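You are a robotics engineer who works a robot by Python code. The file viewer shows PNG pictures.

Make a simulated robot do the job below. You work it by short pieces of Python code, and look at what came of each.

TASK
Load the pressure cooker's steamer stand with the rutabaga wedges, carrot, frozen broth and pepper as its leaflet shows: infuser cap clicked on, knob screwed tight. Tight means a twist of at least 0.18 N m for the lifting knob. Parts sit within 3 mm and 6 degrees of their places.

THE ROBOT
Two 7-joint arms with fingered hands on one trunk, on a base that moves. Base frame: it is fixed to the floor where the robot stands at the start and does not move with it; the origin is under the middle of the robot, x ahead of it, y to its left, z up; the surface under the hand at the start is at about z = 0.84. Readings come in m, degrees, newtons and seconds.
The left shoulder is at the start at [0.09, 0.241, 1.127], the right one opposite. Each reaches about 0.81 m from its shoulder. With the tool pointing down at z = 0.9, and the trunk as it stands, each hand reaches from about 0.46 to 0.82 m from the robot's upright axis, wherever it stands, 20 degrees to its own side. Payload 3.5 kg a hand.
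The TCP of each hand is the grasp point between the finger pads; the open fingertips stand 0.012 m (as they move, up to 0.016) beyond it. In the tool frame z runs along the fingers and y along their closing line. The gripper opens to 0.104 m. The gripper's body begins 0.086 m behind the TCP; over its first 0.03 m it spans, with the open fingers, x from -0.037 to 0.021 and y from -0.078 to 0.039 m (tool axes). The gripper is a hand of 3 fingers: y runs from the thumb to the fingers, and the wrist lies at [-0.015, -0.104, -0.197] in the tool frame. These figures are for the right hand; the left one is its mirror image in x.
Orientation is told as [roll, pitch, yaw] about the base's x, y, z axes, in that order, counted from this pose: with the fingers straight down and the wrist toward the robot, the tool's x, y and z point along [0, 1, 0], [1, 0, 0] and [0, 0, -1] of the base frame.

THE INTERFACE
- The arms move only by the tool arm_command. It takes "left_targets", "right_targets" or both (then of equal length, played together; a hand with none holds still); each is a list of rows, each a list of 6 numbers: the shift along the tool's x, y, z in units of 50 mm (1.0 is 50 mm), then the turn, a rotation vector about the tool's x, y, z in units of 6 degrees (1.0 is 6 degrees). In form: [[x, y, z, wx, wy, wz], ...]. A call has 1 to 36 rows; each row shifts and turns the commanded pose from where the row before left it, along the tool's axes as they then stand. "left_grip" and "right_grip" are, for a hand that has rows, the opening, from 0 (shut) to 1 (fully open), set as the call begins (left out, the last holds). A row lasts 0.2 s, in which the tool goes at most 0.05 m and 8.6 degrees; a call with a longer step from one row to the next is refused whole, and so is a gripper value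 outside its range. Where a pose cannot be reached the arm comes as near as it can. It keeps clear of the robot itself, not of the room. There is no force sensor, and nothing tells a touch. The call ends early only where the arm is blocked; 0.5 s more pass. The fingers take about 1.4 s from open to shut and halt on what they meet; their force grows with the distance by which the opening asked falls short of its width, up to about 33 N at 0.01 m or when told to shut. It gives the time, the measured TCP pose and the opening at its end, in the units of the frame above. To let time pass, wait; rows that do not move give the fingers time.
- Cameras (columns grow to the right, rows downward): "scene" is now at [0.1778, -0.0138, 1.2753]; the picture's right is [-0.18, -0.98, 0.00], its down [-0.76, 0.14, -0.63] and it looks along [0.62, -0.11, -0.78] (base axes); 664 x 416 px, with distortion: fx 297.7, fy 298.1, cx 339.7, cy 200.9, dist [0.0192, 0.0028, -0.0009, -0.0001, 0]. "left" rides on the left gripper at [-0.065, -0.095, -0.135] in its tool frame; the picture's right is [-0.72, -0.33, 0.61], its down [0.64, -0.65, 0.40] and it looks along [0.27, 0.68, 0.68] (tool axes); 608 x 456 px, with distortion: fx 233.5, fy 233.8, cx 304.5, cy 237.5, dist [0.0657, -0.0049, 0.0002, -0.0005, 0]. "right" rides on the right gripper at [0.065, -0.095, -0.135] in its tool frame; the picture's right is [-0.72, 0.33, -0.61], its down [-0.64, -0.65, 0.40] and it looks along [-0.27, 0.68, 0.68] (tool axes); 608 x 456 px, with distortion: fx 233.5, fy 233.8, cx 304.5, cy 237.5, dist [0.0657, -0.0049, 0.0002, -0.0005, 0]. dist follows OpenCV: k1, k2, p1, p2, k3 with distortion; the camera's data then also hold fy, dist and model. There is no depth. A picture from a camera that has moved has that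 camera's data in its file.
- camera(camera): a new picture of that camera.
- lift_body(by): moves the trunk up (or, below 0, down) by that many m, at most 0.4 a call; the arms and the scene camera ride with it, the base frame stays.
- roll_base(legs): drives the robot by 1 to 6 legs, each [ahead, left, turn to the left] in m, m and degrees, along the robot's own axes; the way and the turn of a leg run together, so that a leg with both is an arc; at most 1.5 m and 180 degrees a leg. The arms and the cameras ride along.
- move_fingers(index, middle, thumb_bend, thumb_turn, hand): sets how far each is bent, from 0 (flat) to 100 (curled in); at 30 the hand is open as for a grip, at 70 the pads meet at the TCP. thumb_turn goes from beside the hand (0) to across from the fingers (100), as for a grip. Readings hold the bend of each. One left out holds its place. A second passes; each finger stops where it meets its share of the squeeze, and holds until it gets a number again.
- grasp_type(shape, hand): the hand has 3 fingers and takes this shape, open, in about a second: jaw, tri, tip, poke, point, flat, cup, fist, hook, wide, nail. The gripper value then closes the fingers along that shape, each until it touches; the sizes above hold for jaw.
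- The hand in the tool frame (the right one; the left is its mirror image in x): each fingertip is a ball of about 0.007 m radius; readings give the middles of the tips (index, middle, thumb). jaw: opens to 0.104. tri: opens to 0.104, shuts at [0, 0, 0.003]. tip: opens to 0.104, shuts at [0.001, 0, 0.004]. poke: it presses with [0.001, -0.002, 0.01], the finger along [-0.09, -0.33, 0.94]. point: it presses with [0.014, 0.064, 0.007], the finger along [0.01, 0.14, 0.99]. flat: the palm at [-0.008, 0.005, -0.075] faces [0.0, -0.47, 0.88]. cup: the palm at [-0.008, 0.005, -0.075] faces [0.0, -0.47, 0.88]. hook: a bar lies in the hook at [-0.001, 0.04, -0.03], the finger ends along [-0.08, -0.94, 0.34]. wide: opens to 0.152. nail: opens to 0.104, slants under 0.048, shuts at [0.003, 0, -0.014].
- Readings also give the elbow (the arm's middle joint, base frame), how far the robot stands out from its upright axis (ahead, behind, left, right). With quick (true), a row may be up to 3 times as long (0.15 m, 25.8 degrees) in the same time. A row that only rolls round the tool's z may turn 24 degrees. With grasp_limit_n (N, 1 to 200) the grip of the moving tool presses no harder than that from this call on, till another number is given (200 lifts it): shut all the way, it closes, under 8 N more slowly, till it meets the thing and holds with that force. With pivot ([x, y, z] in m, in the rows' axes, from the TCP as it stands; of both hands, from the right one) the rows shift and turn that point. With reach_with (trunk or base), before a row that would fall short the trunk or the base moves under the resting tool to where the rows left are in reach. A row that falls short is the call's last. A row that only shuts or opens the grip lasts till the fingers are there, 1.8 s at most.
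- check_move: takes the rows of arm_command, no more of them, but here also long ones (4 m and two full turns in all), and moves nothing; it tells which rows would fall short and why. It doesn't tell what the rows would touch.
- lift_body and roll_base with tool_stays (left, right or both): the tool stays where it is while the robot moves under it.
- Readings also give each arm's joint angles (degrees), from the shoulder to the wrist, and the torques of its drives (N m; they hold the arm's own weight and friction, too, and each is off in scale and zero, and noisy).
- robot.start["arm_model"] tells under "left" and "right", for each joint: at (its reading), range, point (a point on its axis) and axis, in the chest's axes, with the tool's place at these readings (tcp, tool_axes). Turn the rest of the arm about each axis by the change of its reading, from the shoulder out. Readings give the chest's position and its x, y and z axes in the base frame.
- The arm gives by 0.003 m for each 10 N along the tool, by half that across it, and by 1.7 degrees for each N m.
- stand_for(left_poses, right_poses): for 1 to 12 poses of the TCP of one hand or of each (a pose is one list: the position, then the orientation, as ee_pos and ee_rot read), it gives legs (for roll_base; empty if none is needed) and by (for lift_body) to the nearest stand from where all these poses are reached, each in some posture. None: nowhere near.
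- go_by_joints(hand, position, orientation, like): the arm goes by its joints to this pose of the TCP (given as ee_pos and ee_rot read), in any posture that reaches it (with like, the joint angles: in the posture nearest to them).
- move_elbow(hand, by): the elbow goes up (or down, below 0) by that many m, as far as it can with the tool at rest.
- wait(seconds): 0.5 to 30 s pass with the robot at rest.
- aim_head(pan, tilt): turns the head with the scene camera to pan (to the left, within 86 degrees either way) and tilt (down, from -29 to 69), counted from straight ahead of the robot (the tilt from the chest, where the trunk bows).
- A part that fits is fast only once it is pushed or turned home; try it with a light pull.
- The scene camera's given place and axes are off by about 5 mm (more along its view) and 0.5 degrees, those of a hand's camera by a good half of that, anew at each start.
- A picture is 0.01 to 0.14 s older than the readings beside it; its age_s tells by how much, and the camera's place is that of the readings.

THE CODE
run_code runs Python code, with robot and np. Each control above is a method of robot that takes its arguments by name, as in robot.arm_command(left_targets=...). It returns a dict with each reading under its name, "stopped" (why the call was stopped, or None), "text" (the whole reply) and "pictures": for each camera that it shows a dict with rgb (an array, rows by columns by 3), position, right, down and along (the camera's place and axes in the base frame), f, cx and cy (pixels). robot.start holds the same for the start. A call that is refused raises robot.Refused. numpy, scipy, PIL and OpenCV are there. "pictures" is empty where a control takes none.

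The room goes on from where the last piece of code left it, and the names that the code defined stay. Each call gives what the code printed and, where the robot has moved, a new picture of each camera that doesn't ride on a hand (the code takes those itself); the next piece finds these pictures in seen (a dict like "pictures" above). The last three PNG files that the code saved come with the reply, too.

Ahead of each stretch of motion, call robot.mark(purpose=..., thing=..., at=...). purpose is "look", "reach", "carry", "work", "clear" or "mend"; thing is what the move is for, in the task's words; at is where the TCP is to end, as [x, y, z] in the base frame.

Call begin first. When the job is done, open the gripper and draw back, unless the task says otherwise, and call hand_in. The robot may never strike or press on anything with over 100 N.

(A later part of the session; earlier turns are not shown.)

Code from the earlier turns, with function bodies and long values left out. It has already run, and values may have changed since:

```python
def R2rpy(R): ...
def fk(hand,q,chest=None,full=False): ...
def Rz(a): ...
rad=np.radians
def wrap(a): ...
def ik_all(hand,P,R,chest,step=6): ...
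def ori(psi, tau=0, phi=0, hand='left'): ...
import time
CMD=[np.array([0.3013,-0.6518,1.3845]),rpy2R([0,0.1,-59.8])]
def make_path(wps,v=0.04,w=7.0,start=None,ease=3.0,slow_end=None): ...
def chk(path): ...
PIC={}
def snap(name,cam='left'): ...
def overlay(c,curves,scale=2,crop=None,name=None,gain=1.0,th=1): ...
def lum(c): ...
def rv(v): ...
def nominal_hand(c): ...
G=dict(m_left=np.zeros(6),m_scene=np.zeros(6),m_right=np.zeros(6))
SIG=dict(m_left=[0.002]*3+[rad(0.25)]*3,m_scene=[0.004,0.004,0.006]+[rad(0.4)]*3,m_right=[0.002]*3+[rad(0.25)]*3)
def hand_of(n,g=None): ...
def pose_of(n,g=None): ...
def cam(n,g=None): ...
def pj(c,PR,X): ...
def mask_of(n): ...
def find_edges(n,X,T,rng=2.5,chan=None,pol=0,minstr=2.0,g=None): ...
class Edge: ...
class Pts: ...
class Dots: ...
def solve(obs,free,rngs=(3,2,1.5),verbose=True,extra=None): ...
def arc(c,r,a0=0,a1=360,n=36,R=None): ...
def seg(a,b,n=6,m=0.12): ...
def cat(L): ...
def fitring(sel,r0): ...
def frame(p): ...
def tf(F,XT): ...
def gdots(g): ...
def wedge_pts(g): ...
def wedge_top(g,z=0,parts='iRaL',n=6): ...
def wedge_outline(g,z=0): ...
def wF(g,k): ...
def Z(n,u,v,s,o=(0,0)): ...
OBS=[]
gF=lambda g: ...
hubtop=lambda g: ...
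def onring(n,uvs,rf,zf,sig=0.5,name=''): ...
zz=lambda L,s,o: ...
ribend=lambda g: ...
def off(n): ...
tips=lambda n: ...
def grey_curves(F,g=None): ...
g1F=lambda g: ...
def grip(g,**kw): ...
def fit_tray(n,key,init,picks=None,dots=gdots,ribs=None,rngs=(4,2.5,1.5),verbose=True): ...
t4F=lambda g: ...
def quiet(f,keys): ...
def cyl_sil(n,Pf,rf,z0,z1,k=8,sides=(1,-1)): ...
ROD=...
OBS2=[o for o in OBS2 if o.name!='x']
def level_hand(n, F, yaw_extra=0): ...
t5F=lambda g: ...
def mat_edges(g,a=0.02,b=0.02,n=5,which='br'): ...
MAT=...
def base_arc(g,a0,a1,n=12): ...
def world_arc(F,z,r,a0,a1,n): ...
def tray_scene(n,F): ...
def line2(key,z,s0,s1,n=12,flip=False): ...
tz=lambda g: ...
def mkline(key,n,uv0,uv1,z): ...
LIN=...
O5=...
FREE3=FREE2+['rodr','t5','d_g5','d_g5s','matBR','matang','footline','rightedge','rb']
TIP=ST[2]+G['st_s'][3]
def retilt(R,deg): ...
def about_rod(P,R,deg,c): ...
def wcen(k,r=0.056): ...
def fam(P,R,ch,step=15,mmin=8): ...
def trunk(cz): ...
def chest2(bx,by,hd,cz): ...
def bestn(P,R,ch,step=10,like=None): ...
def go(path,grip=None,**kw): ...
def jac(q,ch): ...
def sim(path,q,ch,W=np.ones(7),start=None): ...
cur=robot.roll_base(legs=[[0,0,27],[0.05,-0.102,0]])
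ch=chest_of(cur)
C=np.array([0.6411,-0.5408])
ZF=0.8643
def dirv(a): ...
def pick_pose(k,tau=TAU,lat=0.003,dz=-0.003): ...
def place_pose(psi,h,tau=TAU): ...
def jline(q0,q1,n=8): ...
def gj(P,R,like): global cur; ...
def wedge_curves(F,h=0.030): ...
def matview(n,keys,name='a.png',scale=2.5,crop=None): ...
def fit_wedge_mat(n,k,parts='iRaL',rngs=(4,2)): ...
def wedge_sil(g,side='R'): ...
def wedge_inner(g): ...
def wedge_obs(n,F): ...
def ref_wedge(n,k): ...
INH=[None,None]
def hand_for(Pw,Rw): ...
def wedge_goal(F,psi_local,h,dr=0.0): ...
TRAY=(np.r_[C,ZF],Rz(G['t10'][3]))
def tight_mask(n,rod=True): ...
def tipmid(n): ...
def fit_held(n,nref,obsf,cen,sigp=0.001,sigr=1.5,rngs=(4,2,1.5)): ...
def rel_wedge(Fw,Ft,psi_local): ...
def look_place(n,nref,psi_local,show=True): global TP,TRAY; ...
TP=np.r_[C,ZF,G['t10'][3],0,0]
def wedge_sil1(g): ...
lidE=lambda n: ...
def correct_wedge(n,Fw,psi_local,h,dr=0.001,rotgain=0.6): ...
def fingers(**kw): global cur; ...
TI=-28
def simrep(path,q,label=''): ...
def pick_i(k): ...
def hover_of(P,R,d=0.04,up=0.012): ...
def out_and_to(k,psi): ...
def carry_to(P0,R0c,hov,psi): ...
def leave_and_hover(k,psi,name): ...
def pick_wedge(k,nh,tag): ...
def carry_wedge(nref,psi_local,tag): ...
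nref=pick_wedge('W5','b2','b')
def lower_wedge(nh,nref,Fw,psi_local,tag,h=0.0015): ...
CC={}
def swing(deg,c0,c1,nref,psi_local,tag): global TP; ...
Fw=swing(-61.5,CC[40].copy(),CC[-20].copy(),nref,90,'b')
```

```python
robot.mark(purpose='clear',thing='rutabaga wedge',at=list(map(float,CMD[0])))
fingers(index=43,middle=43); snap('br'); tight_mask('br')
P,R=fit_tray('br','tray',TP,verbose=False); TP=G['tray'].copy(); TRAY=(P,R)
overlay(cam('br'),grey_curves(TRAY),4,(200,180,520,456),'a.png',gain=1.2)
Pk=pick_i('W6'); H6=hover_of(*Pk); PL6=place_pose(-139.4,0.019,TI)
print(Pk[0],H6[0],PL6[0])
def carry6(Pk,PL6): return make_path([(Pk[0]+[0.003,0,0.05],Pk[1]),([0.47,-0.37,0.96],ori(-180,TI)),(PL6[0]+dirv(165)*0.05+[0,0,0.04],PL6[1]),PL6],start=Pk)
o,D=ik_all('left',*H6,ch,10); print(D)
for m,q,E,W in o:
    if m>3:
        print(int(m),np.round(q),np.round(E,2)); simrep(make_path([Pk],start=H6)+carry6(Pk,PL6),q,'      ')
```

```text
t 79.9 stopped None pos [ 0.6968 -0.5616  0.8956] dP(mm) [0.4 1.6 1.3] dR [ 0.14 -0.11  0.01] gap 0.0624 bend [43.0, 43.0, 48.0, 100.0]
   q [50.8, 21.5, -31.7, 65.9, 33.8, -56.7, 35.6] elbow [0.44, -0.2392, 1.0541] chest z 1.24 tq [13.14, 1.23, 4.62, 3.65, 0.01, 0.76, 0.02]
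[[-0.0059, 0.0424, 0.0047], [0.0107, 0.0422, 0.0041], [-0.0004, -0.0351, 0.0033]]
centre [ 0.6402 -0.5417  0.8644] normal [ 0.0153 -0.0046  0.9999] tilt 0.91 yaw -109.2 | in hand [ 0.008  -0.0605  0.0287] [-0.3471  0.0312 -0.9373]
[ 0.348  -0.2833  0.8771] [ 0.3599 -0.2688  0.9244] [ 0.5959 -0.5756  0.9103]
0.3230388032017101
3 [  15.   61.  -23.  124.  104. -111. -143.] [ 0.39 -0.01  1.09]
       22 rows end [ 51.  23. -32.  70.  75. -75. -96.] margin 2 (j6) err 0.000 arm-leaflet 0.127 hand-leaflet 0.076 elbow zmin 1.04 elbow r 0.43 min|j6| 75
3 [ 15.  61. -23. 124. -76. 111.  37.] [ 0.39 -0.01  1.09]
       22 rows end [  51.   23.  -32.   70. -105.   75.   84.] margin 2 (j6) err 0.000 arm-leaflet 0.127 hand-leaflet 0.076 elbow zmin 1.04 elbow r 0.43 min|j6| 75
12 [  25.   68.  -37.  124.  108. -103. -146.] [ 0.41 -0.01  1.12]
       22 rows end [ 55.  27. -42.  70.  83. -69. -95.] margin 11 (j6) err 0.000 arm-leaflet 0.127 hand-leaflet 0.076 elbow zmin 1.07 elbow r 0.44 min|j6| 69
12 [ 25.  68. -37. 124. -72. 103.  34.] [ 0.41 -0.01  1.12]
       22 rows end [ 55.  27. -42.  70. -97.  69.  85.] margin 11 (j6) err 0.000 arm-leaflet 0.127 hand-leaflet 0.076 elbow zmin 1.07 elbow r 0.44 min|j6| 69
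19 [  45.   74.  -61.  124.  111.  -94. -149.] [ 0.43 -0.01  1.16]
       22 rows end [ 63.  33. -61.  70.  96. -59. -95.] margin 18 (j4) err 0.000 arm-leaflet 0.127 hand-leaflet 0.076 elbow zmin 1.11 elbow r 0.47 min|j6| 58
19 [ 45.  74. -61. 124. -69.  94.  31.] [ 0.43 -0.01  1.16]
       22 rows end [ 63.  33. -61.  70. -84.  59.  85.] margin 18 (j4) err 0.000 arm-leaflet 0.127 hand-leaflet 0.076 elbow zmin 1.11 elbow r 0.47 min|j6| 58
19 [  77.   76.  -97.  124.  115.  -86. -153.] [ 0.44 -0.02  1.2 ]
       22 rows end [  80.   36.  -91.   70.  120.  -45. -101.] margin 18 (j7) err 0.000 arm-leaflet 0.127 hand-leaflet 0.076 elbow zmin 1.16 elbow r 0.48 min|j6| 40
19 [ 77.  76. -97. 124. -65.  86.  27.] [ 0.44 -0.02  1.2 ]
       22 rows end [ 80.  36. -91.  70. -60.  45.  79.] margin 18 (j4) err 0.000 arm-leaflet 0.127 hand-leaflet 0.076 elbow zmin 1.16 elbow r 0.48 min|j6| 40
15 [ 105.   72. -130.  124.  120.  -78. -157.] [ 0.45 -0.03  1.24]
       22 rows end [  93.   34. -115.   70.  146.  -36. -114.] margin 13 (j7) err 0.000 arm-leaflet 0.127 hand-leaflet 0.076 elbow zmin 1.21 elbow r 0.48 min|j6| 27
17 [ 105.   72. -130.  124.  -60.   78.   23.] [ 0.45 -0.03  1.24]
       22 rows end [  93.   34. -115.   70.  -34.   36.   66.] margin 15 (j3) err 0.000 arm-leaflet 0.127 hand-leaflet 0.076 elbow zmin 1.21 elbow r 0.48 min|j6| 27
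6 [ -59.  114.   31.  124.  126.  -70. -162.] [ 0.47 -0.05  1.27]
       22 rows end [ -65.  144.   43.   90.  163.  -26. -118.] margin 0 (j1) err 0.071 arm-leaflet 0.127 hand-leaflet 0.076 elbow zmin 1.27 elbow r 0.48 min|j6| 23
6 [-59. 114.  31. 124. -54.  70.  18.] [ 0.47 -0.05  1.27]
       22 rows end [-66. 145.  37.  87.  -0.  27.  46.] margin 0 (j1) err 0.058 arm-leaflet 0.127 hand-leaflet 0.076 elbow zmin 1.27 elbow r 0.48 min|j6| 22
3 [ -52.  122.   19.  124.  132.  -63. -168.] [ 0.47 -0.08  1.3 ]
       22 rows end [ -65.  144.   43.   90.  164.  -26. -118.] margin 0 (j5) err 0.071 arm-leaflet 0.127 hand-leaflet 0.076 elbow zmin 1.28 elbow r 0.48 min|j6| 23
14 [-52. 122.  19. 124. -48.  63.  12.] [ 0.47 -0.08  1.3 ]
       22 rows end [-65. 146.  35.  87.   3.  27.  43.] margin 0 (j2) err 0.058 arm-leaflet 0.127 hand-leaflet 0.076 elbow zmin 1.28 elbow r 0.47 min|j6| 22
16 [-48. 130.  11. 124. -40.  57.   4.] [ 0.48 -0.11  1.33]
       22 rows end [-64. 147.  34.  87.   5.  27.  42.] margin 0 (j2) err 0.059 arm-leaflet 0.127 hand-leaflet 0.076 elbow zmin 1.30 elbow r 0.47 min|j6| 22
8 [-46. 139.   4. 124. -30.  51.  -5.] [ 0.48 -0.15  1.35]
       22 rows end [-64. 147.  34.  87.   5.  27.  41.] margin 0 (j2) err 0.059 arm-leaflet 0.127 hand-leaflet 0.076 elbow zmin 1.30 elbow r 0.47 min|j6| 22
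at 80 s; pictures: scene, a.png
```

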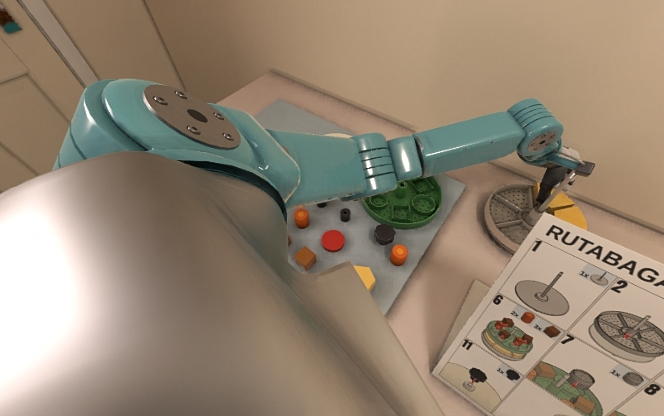

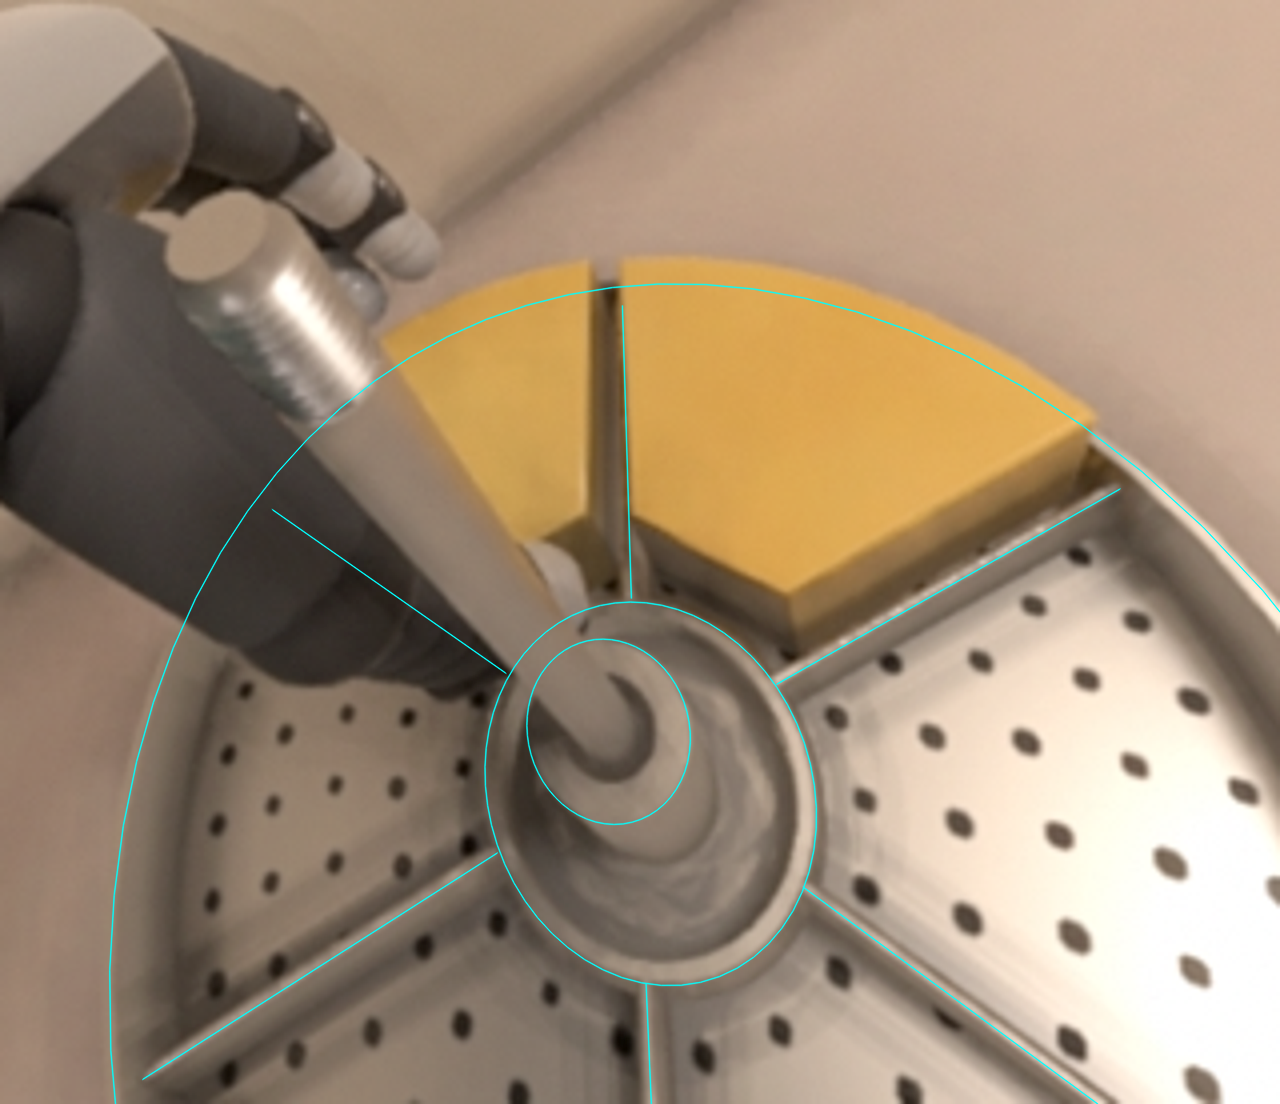

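```python
def via_joints(start,q0,goal,q1,n=5,lift=0.0,zmin=0.95):
    q0=np.array(q0,float);q1=np.array(q1,float); w=[]
    for t in np.arange(1,n)/n:
        P,R=fk('left',q0*(1-t)+q1*t,ch); u,s_,vt=np.linalg.svd(R); P=P+[0,0,lift*np.sin(np.pi*t)]; P[2]=max(P[2],zmin); w.append((P,u@vt))
    return w+[goal]
def hand_pts(P,R):
    L=np.array([[0,0.06,0.01],[0,-0.06,0.01],[0,0,0.01],[0,0.06,-0.04],[0.03,-0.05,-0.09],[-0.02,-0.07,-0.09],[-0.075,-0.085,-0.125],[-0.075,-0.11,-0.15],[0.015,-0.13,-0.17],[0,0.04,-0.09]]); return P+L@R.T
def rod_clear(path):
    d=[]
    for P,R in path:
        X=hand_pts(P,R); d.append(np.min(np.hypot(np.linalg.norm(X[:,:2]-C,axis=1),np.maximum(0,X[:,2]-TIP))))
    return np.round(d,3)
P0,R0c=CMD[0].copy(),CMD[1].copy()
first=make_path([(P0+[0,0,0.026],R0c)],v=0.012,ease=2)[:-1]
A=(P0+dirv(55)*0.11+[0,0,0.075],ori(-28,20))
qA=sim(first+make_path([A],start=first[-1]),cur['left_joint angles'],ch)[-1]
Q6=[40,72,-55,124,110,-96,-148]
w=via_joints(A,qA,H6,Q6,6,0.0,0.96)
for P,R in w: print(np.round(P,3),np.round(R2rpy(R)))
pA=first+make_path([(P0+[0,0,0.026],R0c),(P0+dirv(50)*0.05+[0,0,0.055],R0c),A]+w,start=first[-1],v=0.042,w=8,ease=2.5)
q=simrep(pA,cur['left_joint angles'],'to W6'); print(rod_clear(pA)); print(np.round([hand_pts(*x)[:,2].min() for x in pA],3))
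simrep(make_path([Pk],start=H6)+carry6(Pk,PL6),q,'then'); chk(pA)
```

```text
[ 0.716 -0.443  0.96 ] [ -4.  -0. -57.]
[ 0.667 -0.413  0.96 ] [  7.   6. -88.]
[ 0.609 -0.383  0.96 ] [  11.   13. -121.]
[ 0.54  -0.352  0.96 ] [  11.   14. -156.]
[ 0.455 -0.317  0.96 ] [ 14.   8. 171.]
[ 0.36  -0.269  0.924] [ 28.   0. 141.]
to W6 36 rows end [  24.   68.  -36.  124.  107. -103. -146.] margin 11 (j6) err 0.000 arm-leaflet 0.172 hand-leaflet 0.141 elbow zmin 1.05 elbow r 0.42 min|j6| 57
[0.003 0.003 0.003 0.003 0.001 0.019 0.056 0.097 0.124 0.133 0.128 0.124 0.111 0.098 0.084 0.073 0.068 0.072 0.082 0.099 0.116 0.136 0.157 0.179 0.2   0.209
 0.22  0.225 0.233 0.243 0.256 0.272 0.283 0.284 0.287 0.288]
[0.886 0.893 0.901 0.908 0.916 0.929 0.943 0.956 0.958 0.955 0.952 0.95  0.95  0.949 0.947 0.946 0.944 0.943 0.941 0.94  0.938 0.937 0.937 0.937 0.937 0.937
 0.938 0.94  0.941 0.942 0.943 0.94  0.933 0.924 0.918 0.916]
then 22 rows end [ 55.  27. -42.  70.  82. -70. -95.] margin 10 (j6) err 0.000 arm-leaflet 0.127 hand-leaflet 0.076 elbow zmin 1.07 elbow r 0.44 min|j6| 69
36 rows; every row is in reach | left fingertips at the last pose, as now bent (base frame): [[0.329, -0.239, 0.918], [0.32, -0.251, 0.926], [0.386, -0.292, 0.922]]
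at 80 s; pictures: scene
```

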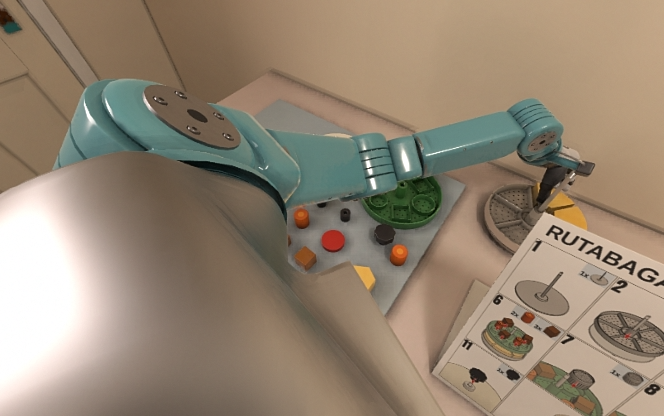

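```python
robot.mark(purpose='reach',thing='rutabaga wedge',at=list(map(float,Pk[0])))
go(pA); snap('c2'); tight_mask('c2',rod=False); fit_wedge_mat('c2','W6','iRaL')
matview('c2',['W6'])
```

```text
t 87.5 stopped None pos [ 0.36   -0.268   0.9261] dP(mm) [0.1 0.8 1.7] dR [-0.08  0.06 -0.14] gap 0.062 bend [43.0, 43.0, 49.0, 100.0]
   q [24.1, 67.8, -35.3, 124.1, 107.4, -103.5, -146.1] elbow [0.4042, -0.0068, 1.1223] chest z 1.2384 tq [4.5, 6.85, 4.9, 1.83, 0.52, -0.09, 0.1]
W6 centre shift mm [ 2.7 -1.6] dyaw 0.2 n 24 rms 0.44
at 88 s; pictures: scene, a.png
```

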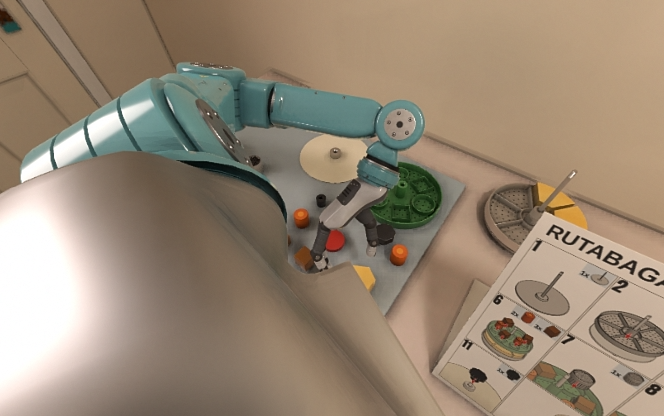

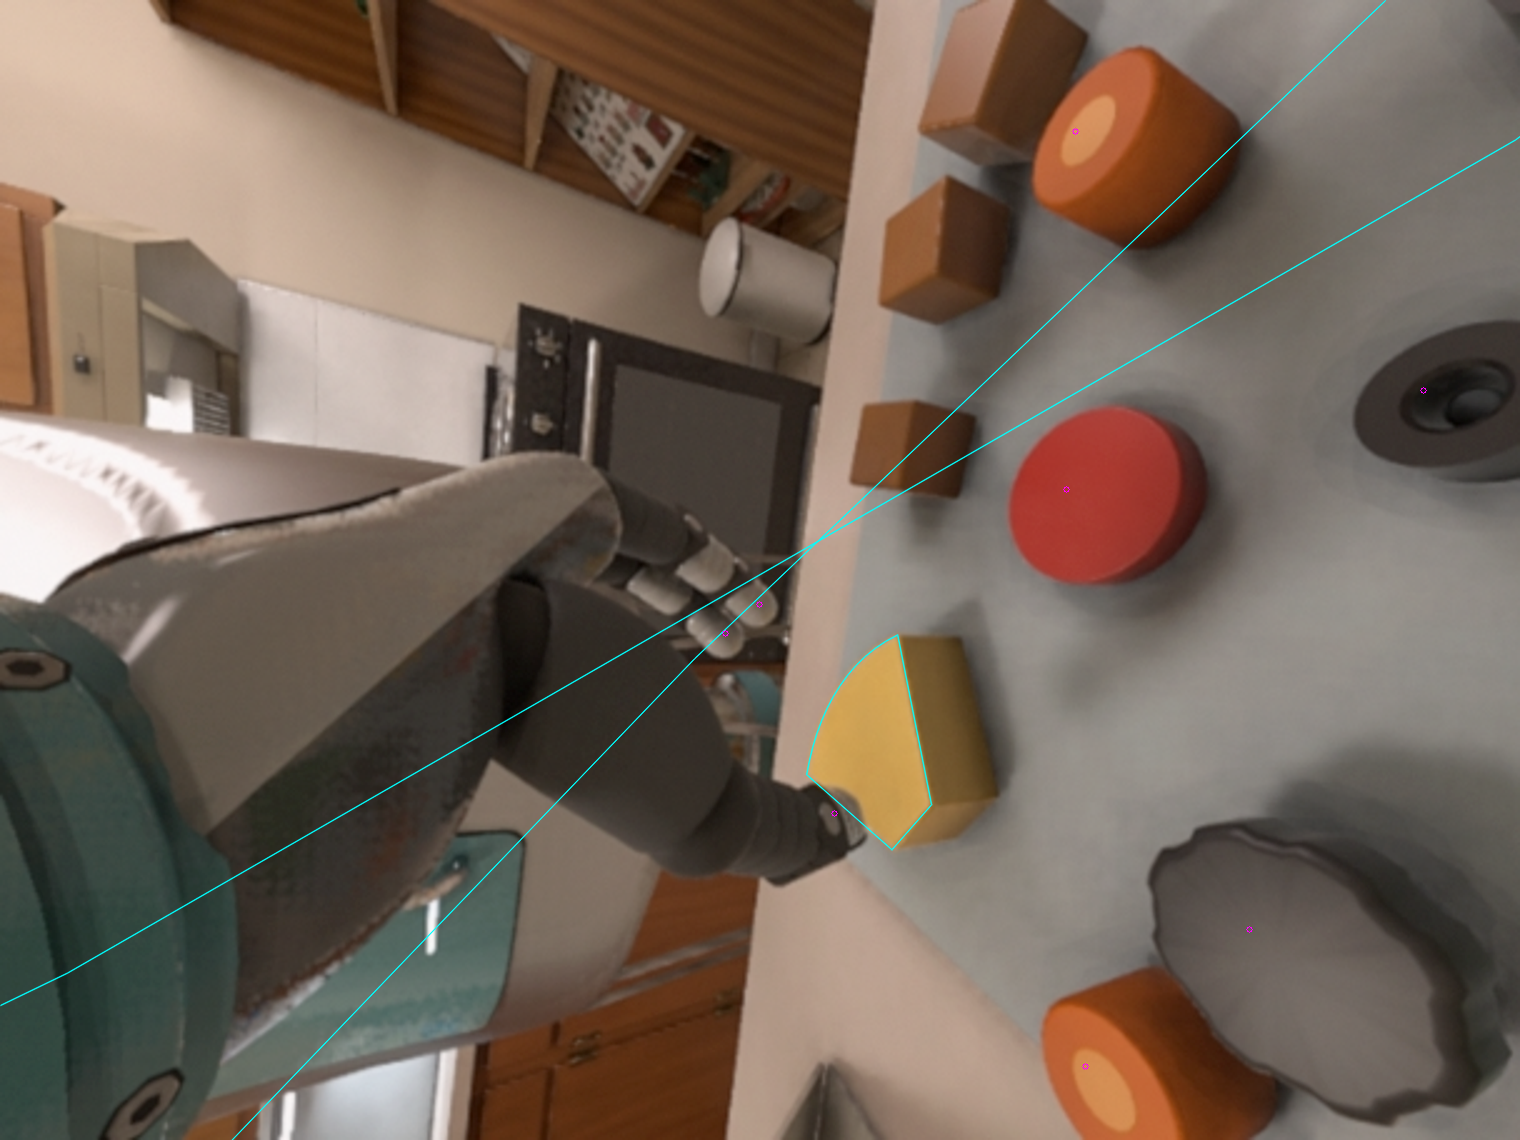

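```python
G['wsh']=np.array([0.0129,0.0835,0.883]); SIG.pop('wsh',None)
G['W2']=G['W2a'].copy(); G['W5']=np.array([0.3252,0.0005,-0.135])
G.update(cube1=np.array([0.372,-0.072,rad(-32)]),cube2=np.array([0.352,-0.114,rad(-2)]),cube3=np.array([0.3436,-0.180,rad(-11)]),cub=np.array([0.0145,0.881]),core=np.array([0.0068]),capr=np.array([0.0235]))
def sq(a,z=0,n=4,m=0.2):
    c=[[a,-a,z],[a,a,z],[-a,a,z],[-a,-a,z]]; return cat([seg(c[i],c[(i+1)%4],n,m) for i in range(4)])
def sq_outline(a,z=0): return np.array([[a,-a,z],[a,a,z],[-a,a,z],[-a,-a,z],[a,-a,z]])
cF=lambda g,k:(np.array([g[k][0],g[k][1],g['cub'][1]]),Rz(g[k][2]))
NEW=[]
for k,ns in dict(cube1=['S0','L0','b2','bp'],cube2=['S0','b2','c2','bp'],cube3=['S0','S1','b2','c2']).items():
    for n in ns: NEW.append(Edge(n,lambda g,k=k:tf(cF(g,k),sq(g['cub'][0])),name=k,sig=0.7))
for k,ns in dict(car1=['a1','b2','bp','c2'],car2=['b2','c2','R0']).items():
    for n in ns: NEW.append(Edge(n,lambda g,k=k:arc(g[k],g['core'][0],0,360,12),name=k,chan=[0.2,0.8,0.3],pol=1,sig=0.4))
for n in ['S0','R0','S1','b2','bp','c2']: NEW.append(Edge(n,lambda g:arc(g['cap'],g['capr'][0],0,360,20),name='cap',chan=[1,-0.3,-0.3],pol=1,sig=0.6))
for k,ns in dict(W2=['a1','a2'],W5=['b2','bp'],W6=['c2'],W4=['b2'],W1=['a1']).items():
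    for n in ns: NEW.append(Edge(n,lambda g,k=k:tf(wF(g,k),wedge_top(g,0,'iRaL',8)),name=k,sig=0.6))
for n in ['a1','a2','b2','bp','b1']: NEW.append(Edge(n,lambda g:arc(g['lid'][:3],g['lid'][3],0,360,30),name='lid',pol=1,sig=0.4))
for k,n,u,v,s in [('sp1','a1',1119,605,2.5),('sp2','a1',1292,535,2.5),('greenhub','a1',1215,296,2.5),('sp1','b2',966,464,2.5),('sp2','b2',1087,405,2.5),('greenhub','b2',1049,237,2.5),('sp2','c2',1457,396,2.5),('knob','c2',1305,958,2.5),('greenhub','b1',788,842,2),('creamhub','b1',425,897,2)]:
    NEW.append(Pts(n,lambda g,k=k:g[k],Z(n,u,v,s),sig=1.5 if n=='c2' else 0.7,name=k))
# the seated tray in views from several sides (its centre stays put)
G['tc']=np.array([0.6405,-0.5412,0.864])
for n,yaw,tl in [('g10',-0.8729,[0,0]),('a4',-0.8709,[0,0]),('bh',-0.8617,[0.0138,0.0243]),('bs',-1.9089,[-0.0033,0.0079])]:
    G['ty_'+n]=np.r_[yaw,tl]; Fn=lambda g,n=n:frame(np.r_[g['tc'],g['ty_'+n]])
    NEW.append(Dots(n,lambda g,Fn=Fn:gdots(g)@Fn(g)[1].T+Fn(g)[0],bs=1.3,thr=0.6,sig=0.6))
NP=['a1','a2','b2','bp','c2','b1','g10','a4','bh','bs']
for n in NP:
    G['d_'+n]=np.zeros(6); SIG['d_'+n]=[0.0007]*3+[rad(0.06)]*3
for n in ['w1','w2','g1','g2','g4','g5']: SIG['d_'+n]=[0.0007]*3+[rad(0.06)]*3
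solve([o for o in NEW if o.name.startswith('cube') and o.n!='c2'],['cube1','cube2','cube3','cub'],rngs=(4,2),verbose=False)
# start the opposite view near its place
solve([o for o in NEW if o.n=='c2' and isinstance(o,Pts)]+[Pts('c2',lambda g:np.array([g['car1'],g['car2'],g['cap']]),zz([(1088,130),(1105,1089),(1094,494)],2.5,(0,0)),sig=0.5)]+[o for o in OBS if isinstance(o,Pts) and o.name in('sp2','knob','car1','car2','cap')],['m_left','car1','car2','cap','sp2','knob','d_c2'],rngs=(1,),verbose=False)
FREE4=FREE3+['cube1','cube2','cube3','cub','core','capr','tc']+['ty_'+n for n in ['g10','a4','bh','bs']]+['d_'+n for n in NP]
ALL=OBS+OBS2+ROD+MAT+O5+LIN+NEW
t0=time.time()
quiet(lambda:solve(ALL,FREE4,rngs=(3.5,2)),['m_left','m_scene','stand','st_s','tc','wsh','lid','gr_r','cub','core','capr','cube1','cube2','cube3','car1','car2','cap','knob','sp1','sp2','greenhub','creamhub','cup','W6']+['d_'+n for n in NP]); print(time.time()-t0)
matview('c2',['W6'])
```

```text
/car2:12,0.10 R0/car2:12,0.09 S0/cap:20,0.23 R0/cap:20,0.24 S1/cap:20,0.25 b2/cap:20,0.22 bp/cap:20,0.26 c2/cap:20,0.10 a1/W2:22,0.60 a2/W2:19,0.61 b2/W5:22,0.86 bp/W5:19,0.45 c2/W6:24,0.47 b2/W4:18,0.15 a1/W1:13,0.22 a1/lid:25,0.52 a2/lid:23,0.18 b2/lid:26,0.12 bp/lid:26,0.08 b1/lid:15,0.12 a1/sp1:2,0.52 a1/sp2:2,0.16 a1/greenhub:2,0.17 b2/sp1:2,0.34 b2/sp2:2,0.16 b2/greenhub:2,0.17 c2/sp2:2,0.93 c2/knob:2,0.88 b1/greenhub:2,0.20 b1/creamhub:2,0.15 g10/dots:278,0.27 a4/dots:88,0.56 bh/dots:118,0.47 bs/dots:16,0.83
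m_left [-1.2  1.7  0. ] [-0.2   0.06  0.07] +- [0.4 0.4 1. ] [0.04 0.05 0.05]
m_scene [ 0.9 -0.4  5.7] [-0.01  0.06  0.39] +- [0.8 1.1 1. ] [0.08 0.07 0.07]
gr_r [0.0318 0.0438 0.0557 0.0677 0.0786] +- [0.0001 0.0001 0.0001 0.0001 0.0001]
lid [ 0.6281 -0.0868  0.8544  0.0899] +- [0.0004 0.0005 0.0009 0.0001]
stand [ 0.6428 -0.5434  0.8482] +- [0.0007 0.0006 0.0012]
st_s [0.0861 0.018  0.0075 0.1593] +- [0.0004 0.0002 0.0008 0.0008]
wsh [0.013  0.0837 0.8819] +- [0.0001 0.0001 0.0009]
W6 [ 0.3919 -0.3217  2.455 ] +- [0.0004 0.0005 0.0046]
creamhub [ 0.6285 -0.0872  0.8699] +- [0.0008 0.0008 0.0015]
greenhub [ 0.5839 -0.2779  0.8919] +- [0.0006 0.0007 0.0011]
sp1 [ 0.4808 -0.1321  0.8729] +- [0.0006 0.0006 0.0013]
sp2 [ 0.4724 -0.1967  0.872 ] +- [0.0004 0.0006 0.001 ]
car1 [ 0.4169 -0.123   0.8862] +- [0.0004 0.0005 0.0009]
car2 [ 0.4326 -0.3315  0.8863] +- [0.0004 0.0005 0.0009]
knob [ 0.4608 -0.2902  0.8796] +- [0.0006 0.0007 0.0013]
cap [ 0.4074 -0.2024  0.8628] +- [0.0004 0.0005 0.0009]
cup [0.4937 0.0622 0.8843] +- [0.0019 0.0013 0.0038]
cube1 [ 0.3712 -0.072  -0.4809] +- [0.0004 0.0005 0.0147]
cube2 [ 0.3528 -0.1141 -0.0391] +- [0.0004 0.0005 0.0134]
cube3 [ 0.3437 -0.1785 -0.1977] +- [0.0004 0.0005 0.0158]
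cub [0.0144 0.8815] +- [0.0001 0.0009]
core [0.0062] +- [0.]
capr [0.0232] +- [0.0001]
tc [ 0.6407 -0.5412  0.8646] +- [0.0005 0.0005 0.0011]
d_a1 [-0.3  0.4  0.2] [-0.03  0.02  0.  ] +- [0.3 0.3 0.3] [0.05 0.05 0.04]
d_a2 [-0.1 -0.5 -0.3] [0.02 0.   0.06] +- [0.4 0.3 0.4] [0.06 0.05 0.05]
d_b2 [-0.4  0.6  0.6] [ 0.04 -0.01 -0.02] +- [0.3 0.3 0.3] [0.05 0.04 0.04]
d_bp [-0.4  0.1  0.2] [ 0.03 -0.03  0.04] +- [0.3 0.3 0.3] [0.05 0.04 0.04]
d_c2 [-0.1  0.2  0.2] [-0.04 -0.01 -0.08] +- [0.6 0.6 0.4] [0.05 0.06 0.05]
d_b1 [0.1 0.2 0. ] [0. 0. 0.] +- [0.4 0.4 0.6] [0.06 0.06 0.06]
d_g10 [-1.1 -0.   0.1] [-0.    0.02 -0.01] +- [0.4 0.5 0.5] [0.06 0.06 0.06]
d_a4 [-0.2  0.4 -0.7] [ 0. -0. -0.] +- [0.4 0.4 0.5] [0.06 0.06 0.06]
d_bh [-0.1  0.8 -0.6] [ 0.01 -0.   -0.01] +- [0.5 0.5 0.5] [0.06 0.06 0.06]
d_bs [ 1.4 -1.2  1.2] [-0.    0.    0.01] +- [0.4 0.4 0.6] [0.06 0.06 0.06]
197.0542504787445
at 88 s; pictures: a.png
```

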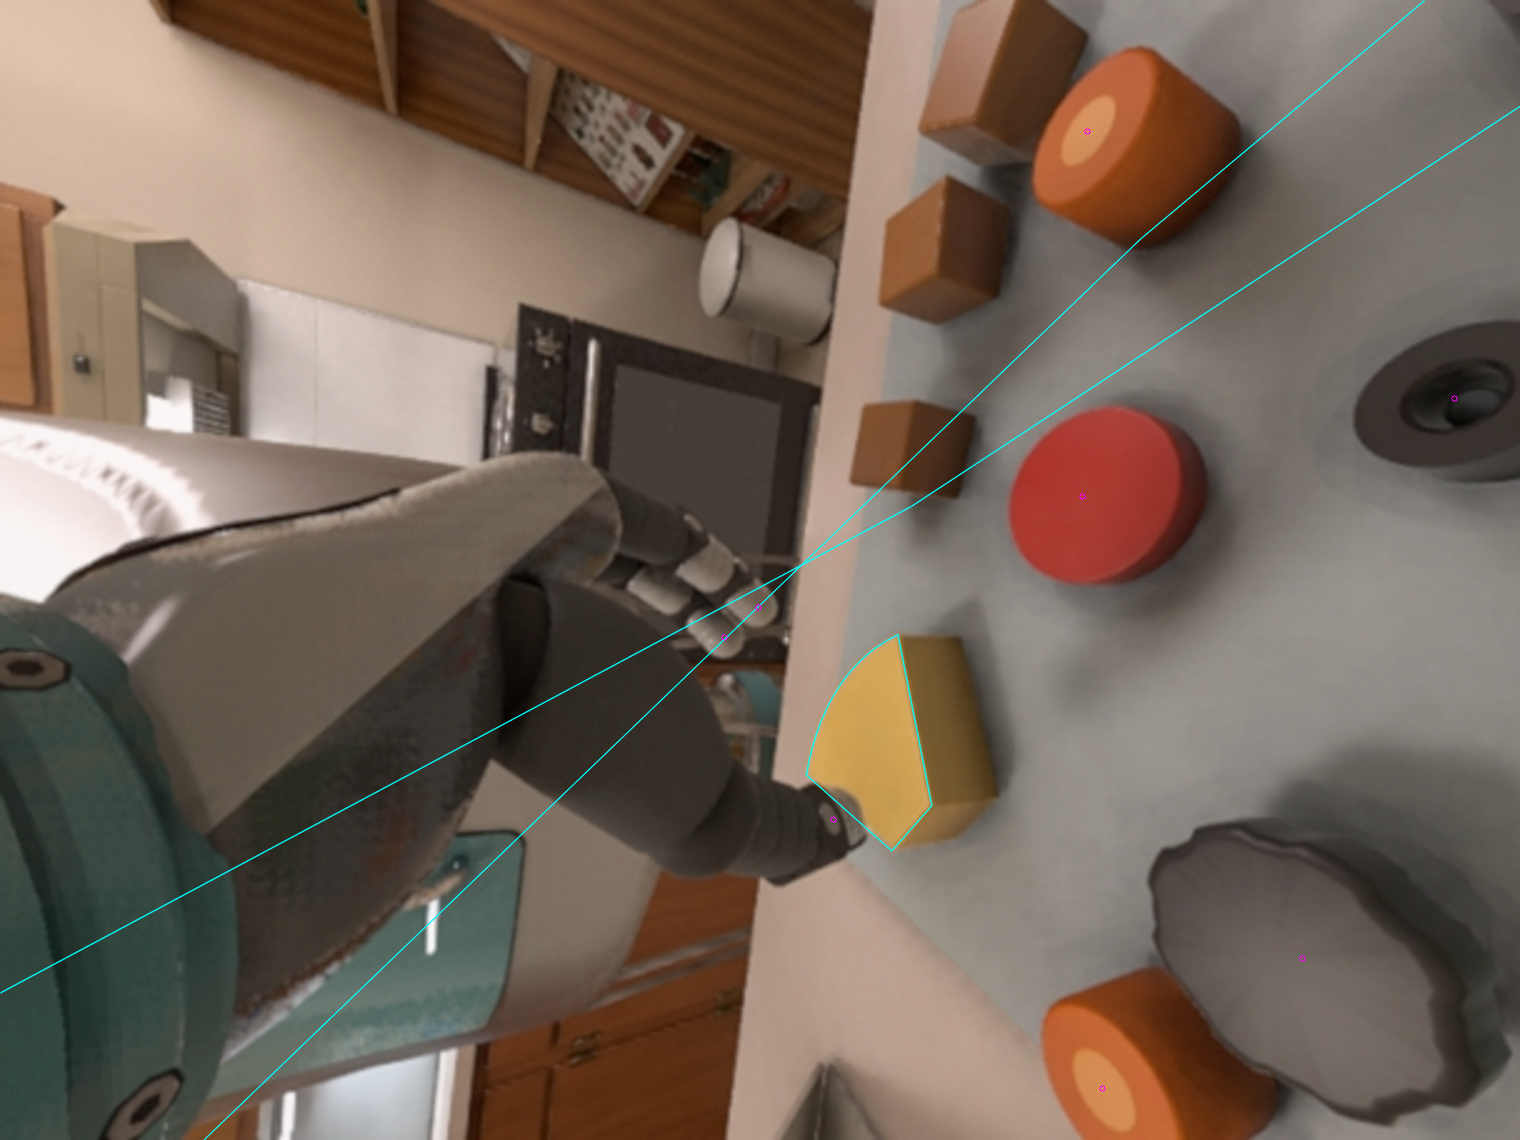

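```python
for n in ['g10','a4','bh','bs']:
    G['d_'+n]=np.zeros(6)
    d=hand_of(n)[1]@(G['m_left'][:3]-np.array([-0.0004,0.0005,-0.0007]))
    c0=dict(g10=[0.6407,-0.5397,0.8651],a4=[0.6405,-0.5412,0.8636],bh=[0.6393,-0.5423,0.8652],bs=[0.6404,-0.5418,0.8645])[n]
    y0=dict(g10=[-0.8729,0,0],a4=[-0.8709,0.004,-0.011],bh=[-0.8617,0.0138,0.0243],bs=[-1.9089,-0.0033,0.0079])[n]
    fit_tray(n,'tmp',np.r_[np.array(c0)+d,y0],rngs=(5,3,1.5),verbose=False); G['tf_'+n]=G['tmp'].copy()
cm=np.mean([G['tf_'+n][:3] for n in ['g10','a4','bh','bs']],0); G['tc']=cm; print(cm)
for n in ['g10','a4','bh','bs']: G['d_'+n][:3]=cm-G['tf_'+n][:3]; G['ty_'+n]=G['tf_'+n][3:].copy()
quiet(lambda:solve(ALL,FREE4,rngs=(2,),extra=lambda g:(g['tc'][:2]-g['stand'][:2])/0.001),['m_left','stand','st_s','tc','wsh','lid','W6','car2','knob']+['d_'+n for n in NP])
```

```text
centre [ 0.6418 -0.5412  0.8644] normal [-0.0005 -0.0024  1.    ] tilt 0.14 yaw -50.1 | in hand [-0.0098  0.0261  0.2016] [-0.4523  0.0031 -0.8919]
centre [ 0.6416 -0.5424  0.8629] normal [-0.0126 -0.0046  0.9999] tilt 0.77 yaw -49.9 | in hand [ 0.0167 -0.0593  0.045 ] [-0.3803 -0.0113 -0.9248]
centre [ 0.6408 -0.5421  0.8653] normal [ 0.0245 -0.0045  0.9997] tilt 1.43 yaw -49.6 | in hand [ 0.0163 -0.0632  0.0452] [-0.3978  0.019  -0.9173]
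centre [ 0.6414 -0.5431  0.8639] normal [0.0066 0.0019 1.    ] tilt 0.4 yaw -109.4 | in hand [ 0.0076 -0.0592  0.0293] [-0.3448  0.0216 -0.9384]
[ 0.6414 -0.5422  0.8641]
ar2:12,0.11 R0/car2:12,0.09 S0/cap:20,0.23 R0/cap:20,0.22 S1/cap:20,0.25 b2/cap:20,0.22 bp/cap:20,0.26 c2/cap:20,0.10 a1/W2:22,0.57 a2/W2:19,0.61 b2/W5:22,0.85 bp/W5:17,0.47 c2/W6:24,0.46 b2/W4:18,0.13 a1/W1:18,0.30 a1/lid:24,0.11 a2/lid:22,0.12 b2/lid:26,0.10 bp/lid:26,0.08 b1/lid:15,0.12 a1/sp1:2,0.53 a1/sp2:2,0.18 a1/greenhub:2,0.14 b2/sp1:2,0.34 b2/sp2:2,0.16 b2/greenhub:2,0.17 c2/sp2:2,0.92 c2/knob:2,0.89 b1/greenhub:2,0.17 b1/creamhub:2,0.14 g10/dots:278,0.27 a4/dots:160,0.44 bh/dots:116,0.43 bs/dots:114,0.55
m_left [-1.4  1.4  0.7] [-0.21  0.05  0.07] +- [0.4 0.4 0.9] [0.04 0.05 0.05]
lid [ 0.6278 -0.0871  0.8539  0.0899] +- [0.0004 0.0005 0.0009 0.0001]
stand [ 0.642  -0.5432  0.8483] +- [0.0006 0.0006 0.0012]
st_s [0.0859 0.018  0.0075 0.159 ] +- [0.0004 0.0002 0.0008 0.0008]
wsh [0.0129 0.0838 0.8814] +- [0.0001 0.0001 0.0009]
W6 [ 0.3917 -0.3219  2.4554] +- [0.0004 0.0005 0.0046]
car2 [ 0.4323 -0.3318  0.8858] +- [0.0004 0.0005 0.0009]
knob [ 0.4606 -0.2904  0.8791] +- [0.0006 0.0007 0.0013]
tc [ 0.6412 -0.5426  0.8632] +- [0.0005 0.0005 0.001 ]
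d_a1 [-0.3  0.5  0.4] [-0.02  0.03  0.02] +- [0.3 0.3 0.3] [0.05 0.05 0.04]
d_a2 [ 0.  -0.5 -0.3] [0.02 0.   0.06] +- [0.4 0.3 0.4] [0.06 0.05 0.05]
d_b2 [-0.2  0.5  0.6] [ 0.03 -0.01 -0.02] +- [0.3 0.3 0.3] [0.05 0.04 0.04]
d_bp [-0.3  0.   0.2] [ 0.03 -0.03  0.03] +- [0.3 0.3 0.3] [0.05 0.04 0.04]
d_c2 [-0.5  0.2  0.2] [-0.03 -0.01 -0.07] +- [0.6 0.6 0.4] [0.05 0.06 0.05]
d_b1 [ 0.1  0.2 -0. ] [0. 0. 0.] +- [0.4 0.4 0.6] [0.06 0.06 0.06]
d_g10 [-0.3 -0.9 -0.1] [-0.02  0.01 -0.  ] +- [0.4 0.4 0.5] [0.06 0.06 0.06]
d_a4 [0.  0.  1.1] [ 0.    0.01 -0.  ] +- [0.4 0.4 0.4] [0.06 0.06 0.06]
d_bh [ 0.5 -0.1 -1.1] [ 0.01 -0.01  0.  ] +- [0.5 0.5 0.4] [0.06 0.06 0.06]
d_bs [0.1 0.6 0.1] [ 0.  0. -0.] +- [0.4 0.4 0.4] [0.06 0.06 0.06]
at 88 s; pictures: none, as the robot has not moved
```

```python
C=np.array([0.6414,-0.5427]); ZF=0.8632; TIP=G['stand'][2]+G['st_s'][3]; G['wh']=np.array([0.0297]); G['wsh'][1]=0.0834
def wedge_obs_i(n,F):
    def rtop(g):
        p,e,al=wedge_pts(g); return seg([p[0],-p[1]+0.0003,-0.0003],[e[0],-e[1]+0.0003,-0.0003],8)
    return wedge_obs(n,F)+[Edge(n,lambda g:tf(F(g),rtop(g)),name='rt',minstr=3,sig=0.5)]
Pp,Rp=pick_pose('W6',TI,0.002,-0.0055); dP,dR=off('c2'); print(dP)
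robot.mark(purpose='reach',thing='rutabaga wedge',at=list(map(float,Pp)))
go(make_path([(Pp+0.6*dP,dR@Rp)],v=0.02),grip=0.70); snap('cp'); tight_mask('cp',rod=False)
solve(wedge_obs_i('cp',lambda g:wF(g,'W6')),['W6'],rngs=(4,2,1.5))
print('offset',np.round((pick_pose('W6',TI,0.002,-0.0055)[0]-hand_of('cp')[0])*1000,1))
overlay(cam('cp'),wedge_curves(wF(G,'W6'))+tips('cp'),5,(220,190,460,400),'a.png',gain=1.2)
```

```text
[ 0.0008 -0.0012 -0.0009]
t 89.1 stopped None pos [ 0.349  -0.2858  0.8757] dP(mm) [-0.5 -0.7  0.3] dR [-0.21  0.13 -0.2 ] gap 0.0722 bend [42.0, 42.0, 43.0, 99.0]
   q [22.3, 61.0, -40.0, 119.7, 98.7, -101.4, -147.4] elbow [0.3985, -0.0192, 1.0879] chest z 1.2384 tq [4.48, 6.69, 5.26, 2.12, 0.6, -0.16, 0.09]
cp/sil:28,0.26 cp/in:6,0.61 cp/rt:8,0.41
W6 [ 0.3923 -0.3219  2.4487] +- [0.0003 0.0002 0.0063]
offset [0.7 0.7 0.5]
at 89 s; pictures: scene, a.png
```

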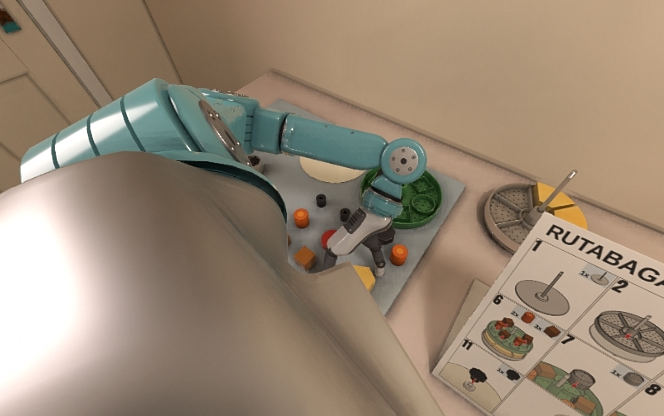

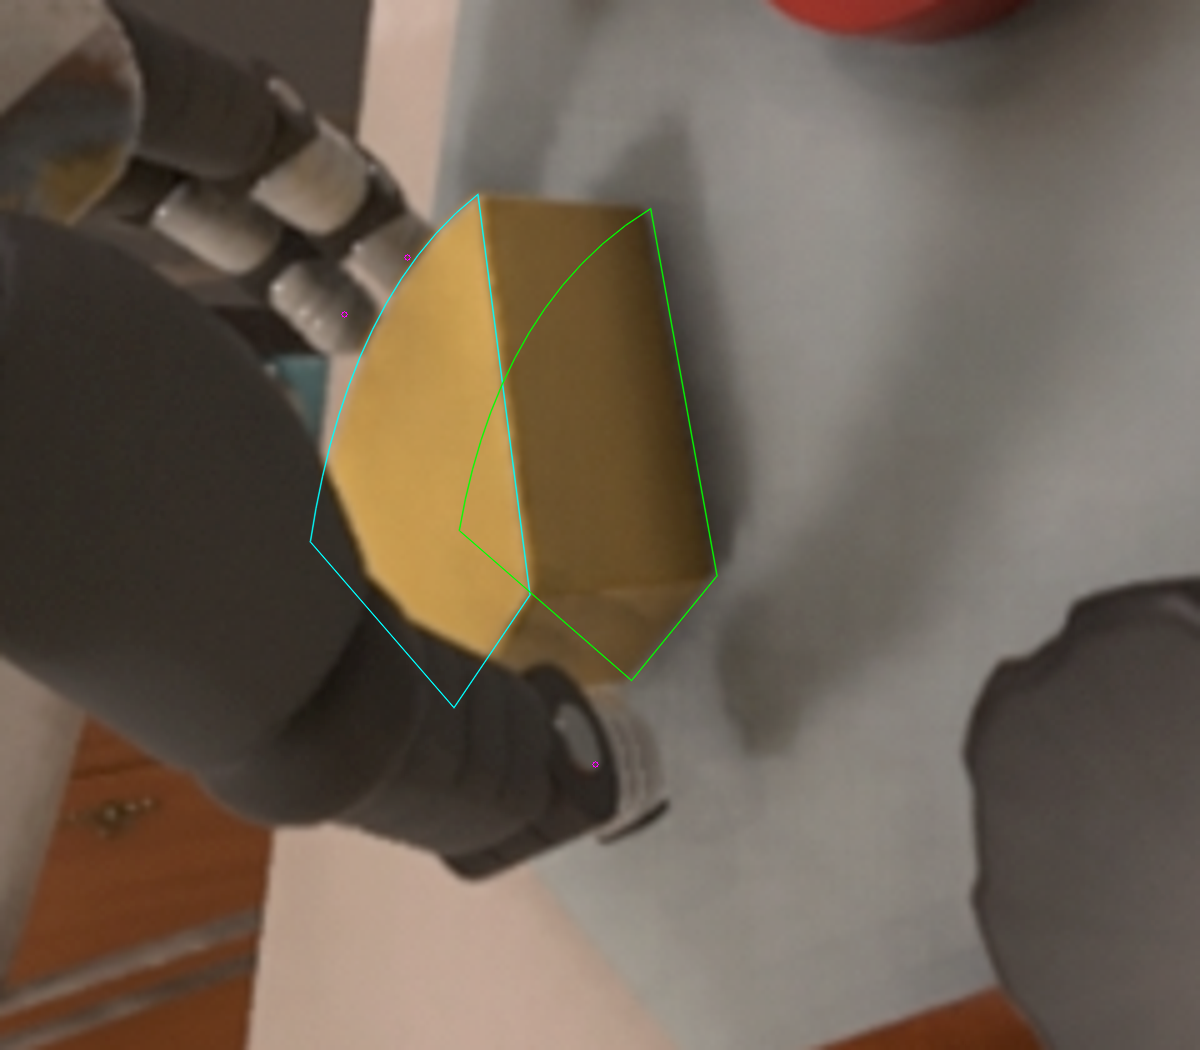

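```python
grip(0,grasp_limit_n=12); snap('cg'); tight_mask('cg',rod=False); print(cur['left_fingertips']); assert 0.042<cur['left_finger_gap']<0.058
solve(wedge_obs_i('cg',lambda g:wF(g,'W6')),['W6'],rngs=(4,2,1.5))
Ph,Rh=hand_of('cg'); P,R=wF(G,'W6'); INH[0],INH[1]=Rh.T@(P-Ph),Rh.T@R; print(INH[0]+INH[1]@[0.056,0,0])
TP[:3]=[*C,ZF]
hov=hand_for(*wedge_goal((np.r_[C,ZF],Rz(TP[3])),-30,0.024,0.002)); print(hov[0],R2rpy(hov[1]))
P0=CMD[0].copy()
p=make_path([(P0+[0.004,-0.002,0.05],CMD[1]),([0.47,-0.38,0.965],ori(-180,TI)),(hov[0]+dirv(160)*0.045+[0,0,0.04],hov[1]),hov],v=0.035,w=6)
simrep(p,cur['left_joint angles'],'carry'); print(rod_clear(p)); print(np.round([x[0] for x in p[:6]],3))
robot.mark(purpose='carry',thing='rutabaga wedge',at=list(map(float,hov[0]-[0,0,0.02])))
go(p); snap('ch'); print(cur['left_fingertips'])
Ph,Rh=hand_of('ch')
overlay(cam('ch'),grey_curves((np.r_[C,ZF],Rz(TP[3])))+wedge_curves((Ph+Rh@INH[0],Rh@INH[1])),3,(120,100,608,456),'a.png',gain=1.2)
```

```text
t 90.4 stopped None pos [ 0.3491 -0.2857  0.8759] dP(mm) [-0.4 -0.6  0.5] dR [-0.06  0.   -0.2 ] gap 0.0507 bend [51.0, 51.0, 49.0, 100.0]
   q [22.3, 61.1, -40.0, 119.8, 98.7, -101.4, -147.3] elbow [0.3985, -0.0192, 1.0879] chest z 1.2384 tq [5.28, 6.17, 5.07, 1.88, 0.68, -0.26, 0.04]
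[[-0.006, 0.0306, 0.0039], [0.0111, 0.0321, 0.005], [-0.0003, -0.0348, 0.0035]]
cg/sil:28,0.34 cg/in:4,0.17 cg/rt:8,0.37
W6 [ 0.3937 -0.322   2.4651] +- [0.0003 0.0002 0.0061]
[ 0.0038 -0.0021 -0.0046]
[ 0.5951 -0.581   0.911 ] [  27.9401   -0.0058 -139.7201]
carry 21 rows end [ 55.  26. -41.  69.  82. -70. -96.] margin 9 (j6) err 0.000 arm-leaflet 0.131 hand-leaflet 0.074 elbow zmin 1.07 elbow r 0.44 min|j6| 70
[0.273 0.275 0.278 0.273 0.27  0.263 0.245 0.228 0.211 0.194 0.176 0.159 0.141 0.123 0.104 0.084 0.06  0.032 0.012 0.003 0.004]
[[ 0.35  -0.285  0.881]
 [ 0.35  -0.285  0.898]
 [ 0.353 -0.287  0.925]
 [ 0.372 -0.299  0.944]
 [ 0.39  -0.311  0.951]
 [ 0.407 -0.323  0.956]]
t 95.1 stopped None pos [ 0.5945 -0.5804  0.9099] dP(mm) [-0.6  0.6 -1.1] dR [ 0.19  0.15 -0.38] gap 0.0484 bend [52.0, 52.0, 51.0, 100.0]
   q [55.3, 25.1, -41.2, 68.1, 81.9, -70.5, -96.5] elbow [0.4541, -0.2296, 1.0728] chest z 1.2397 tq [13.32, 0.7, 5.51, 3.43, 0.59, 0.39, 0.01]
[[-0.0057, 0.0298, 0.0032], [0.0115, 0.0309, 0.0045], [0.0004, -0.0336, 0.0037]]
at 95 s; pictures: scene, a.png
```

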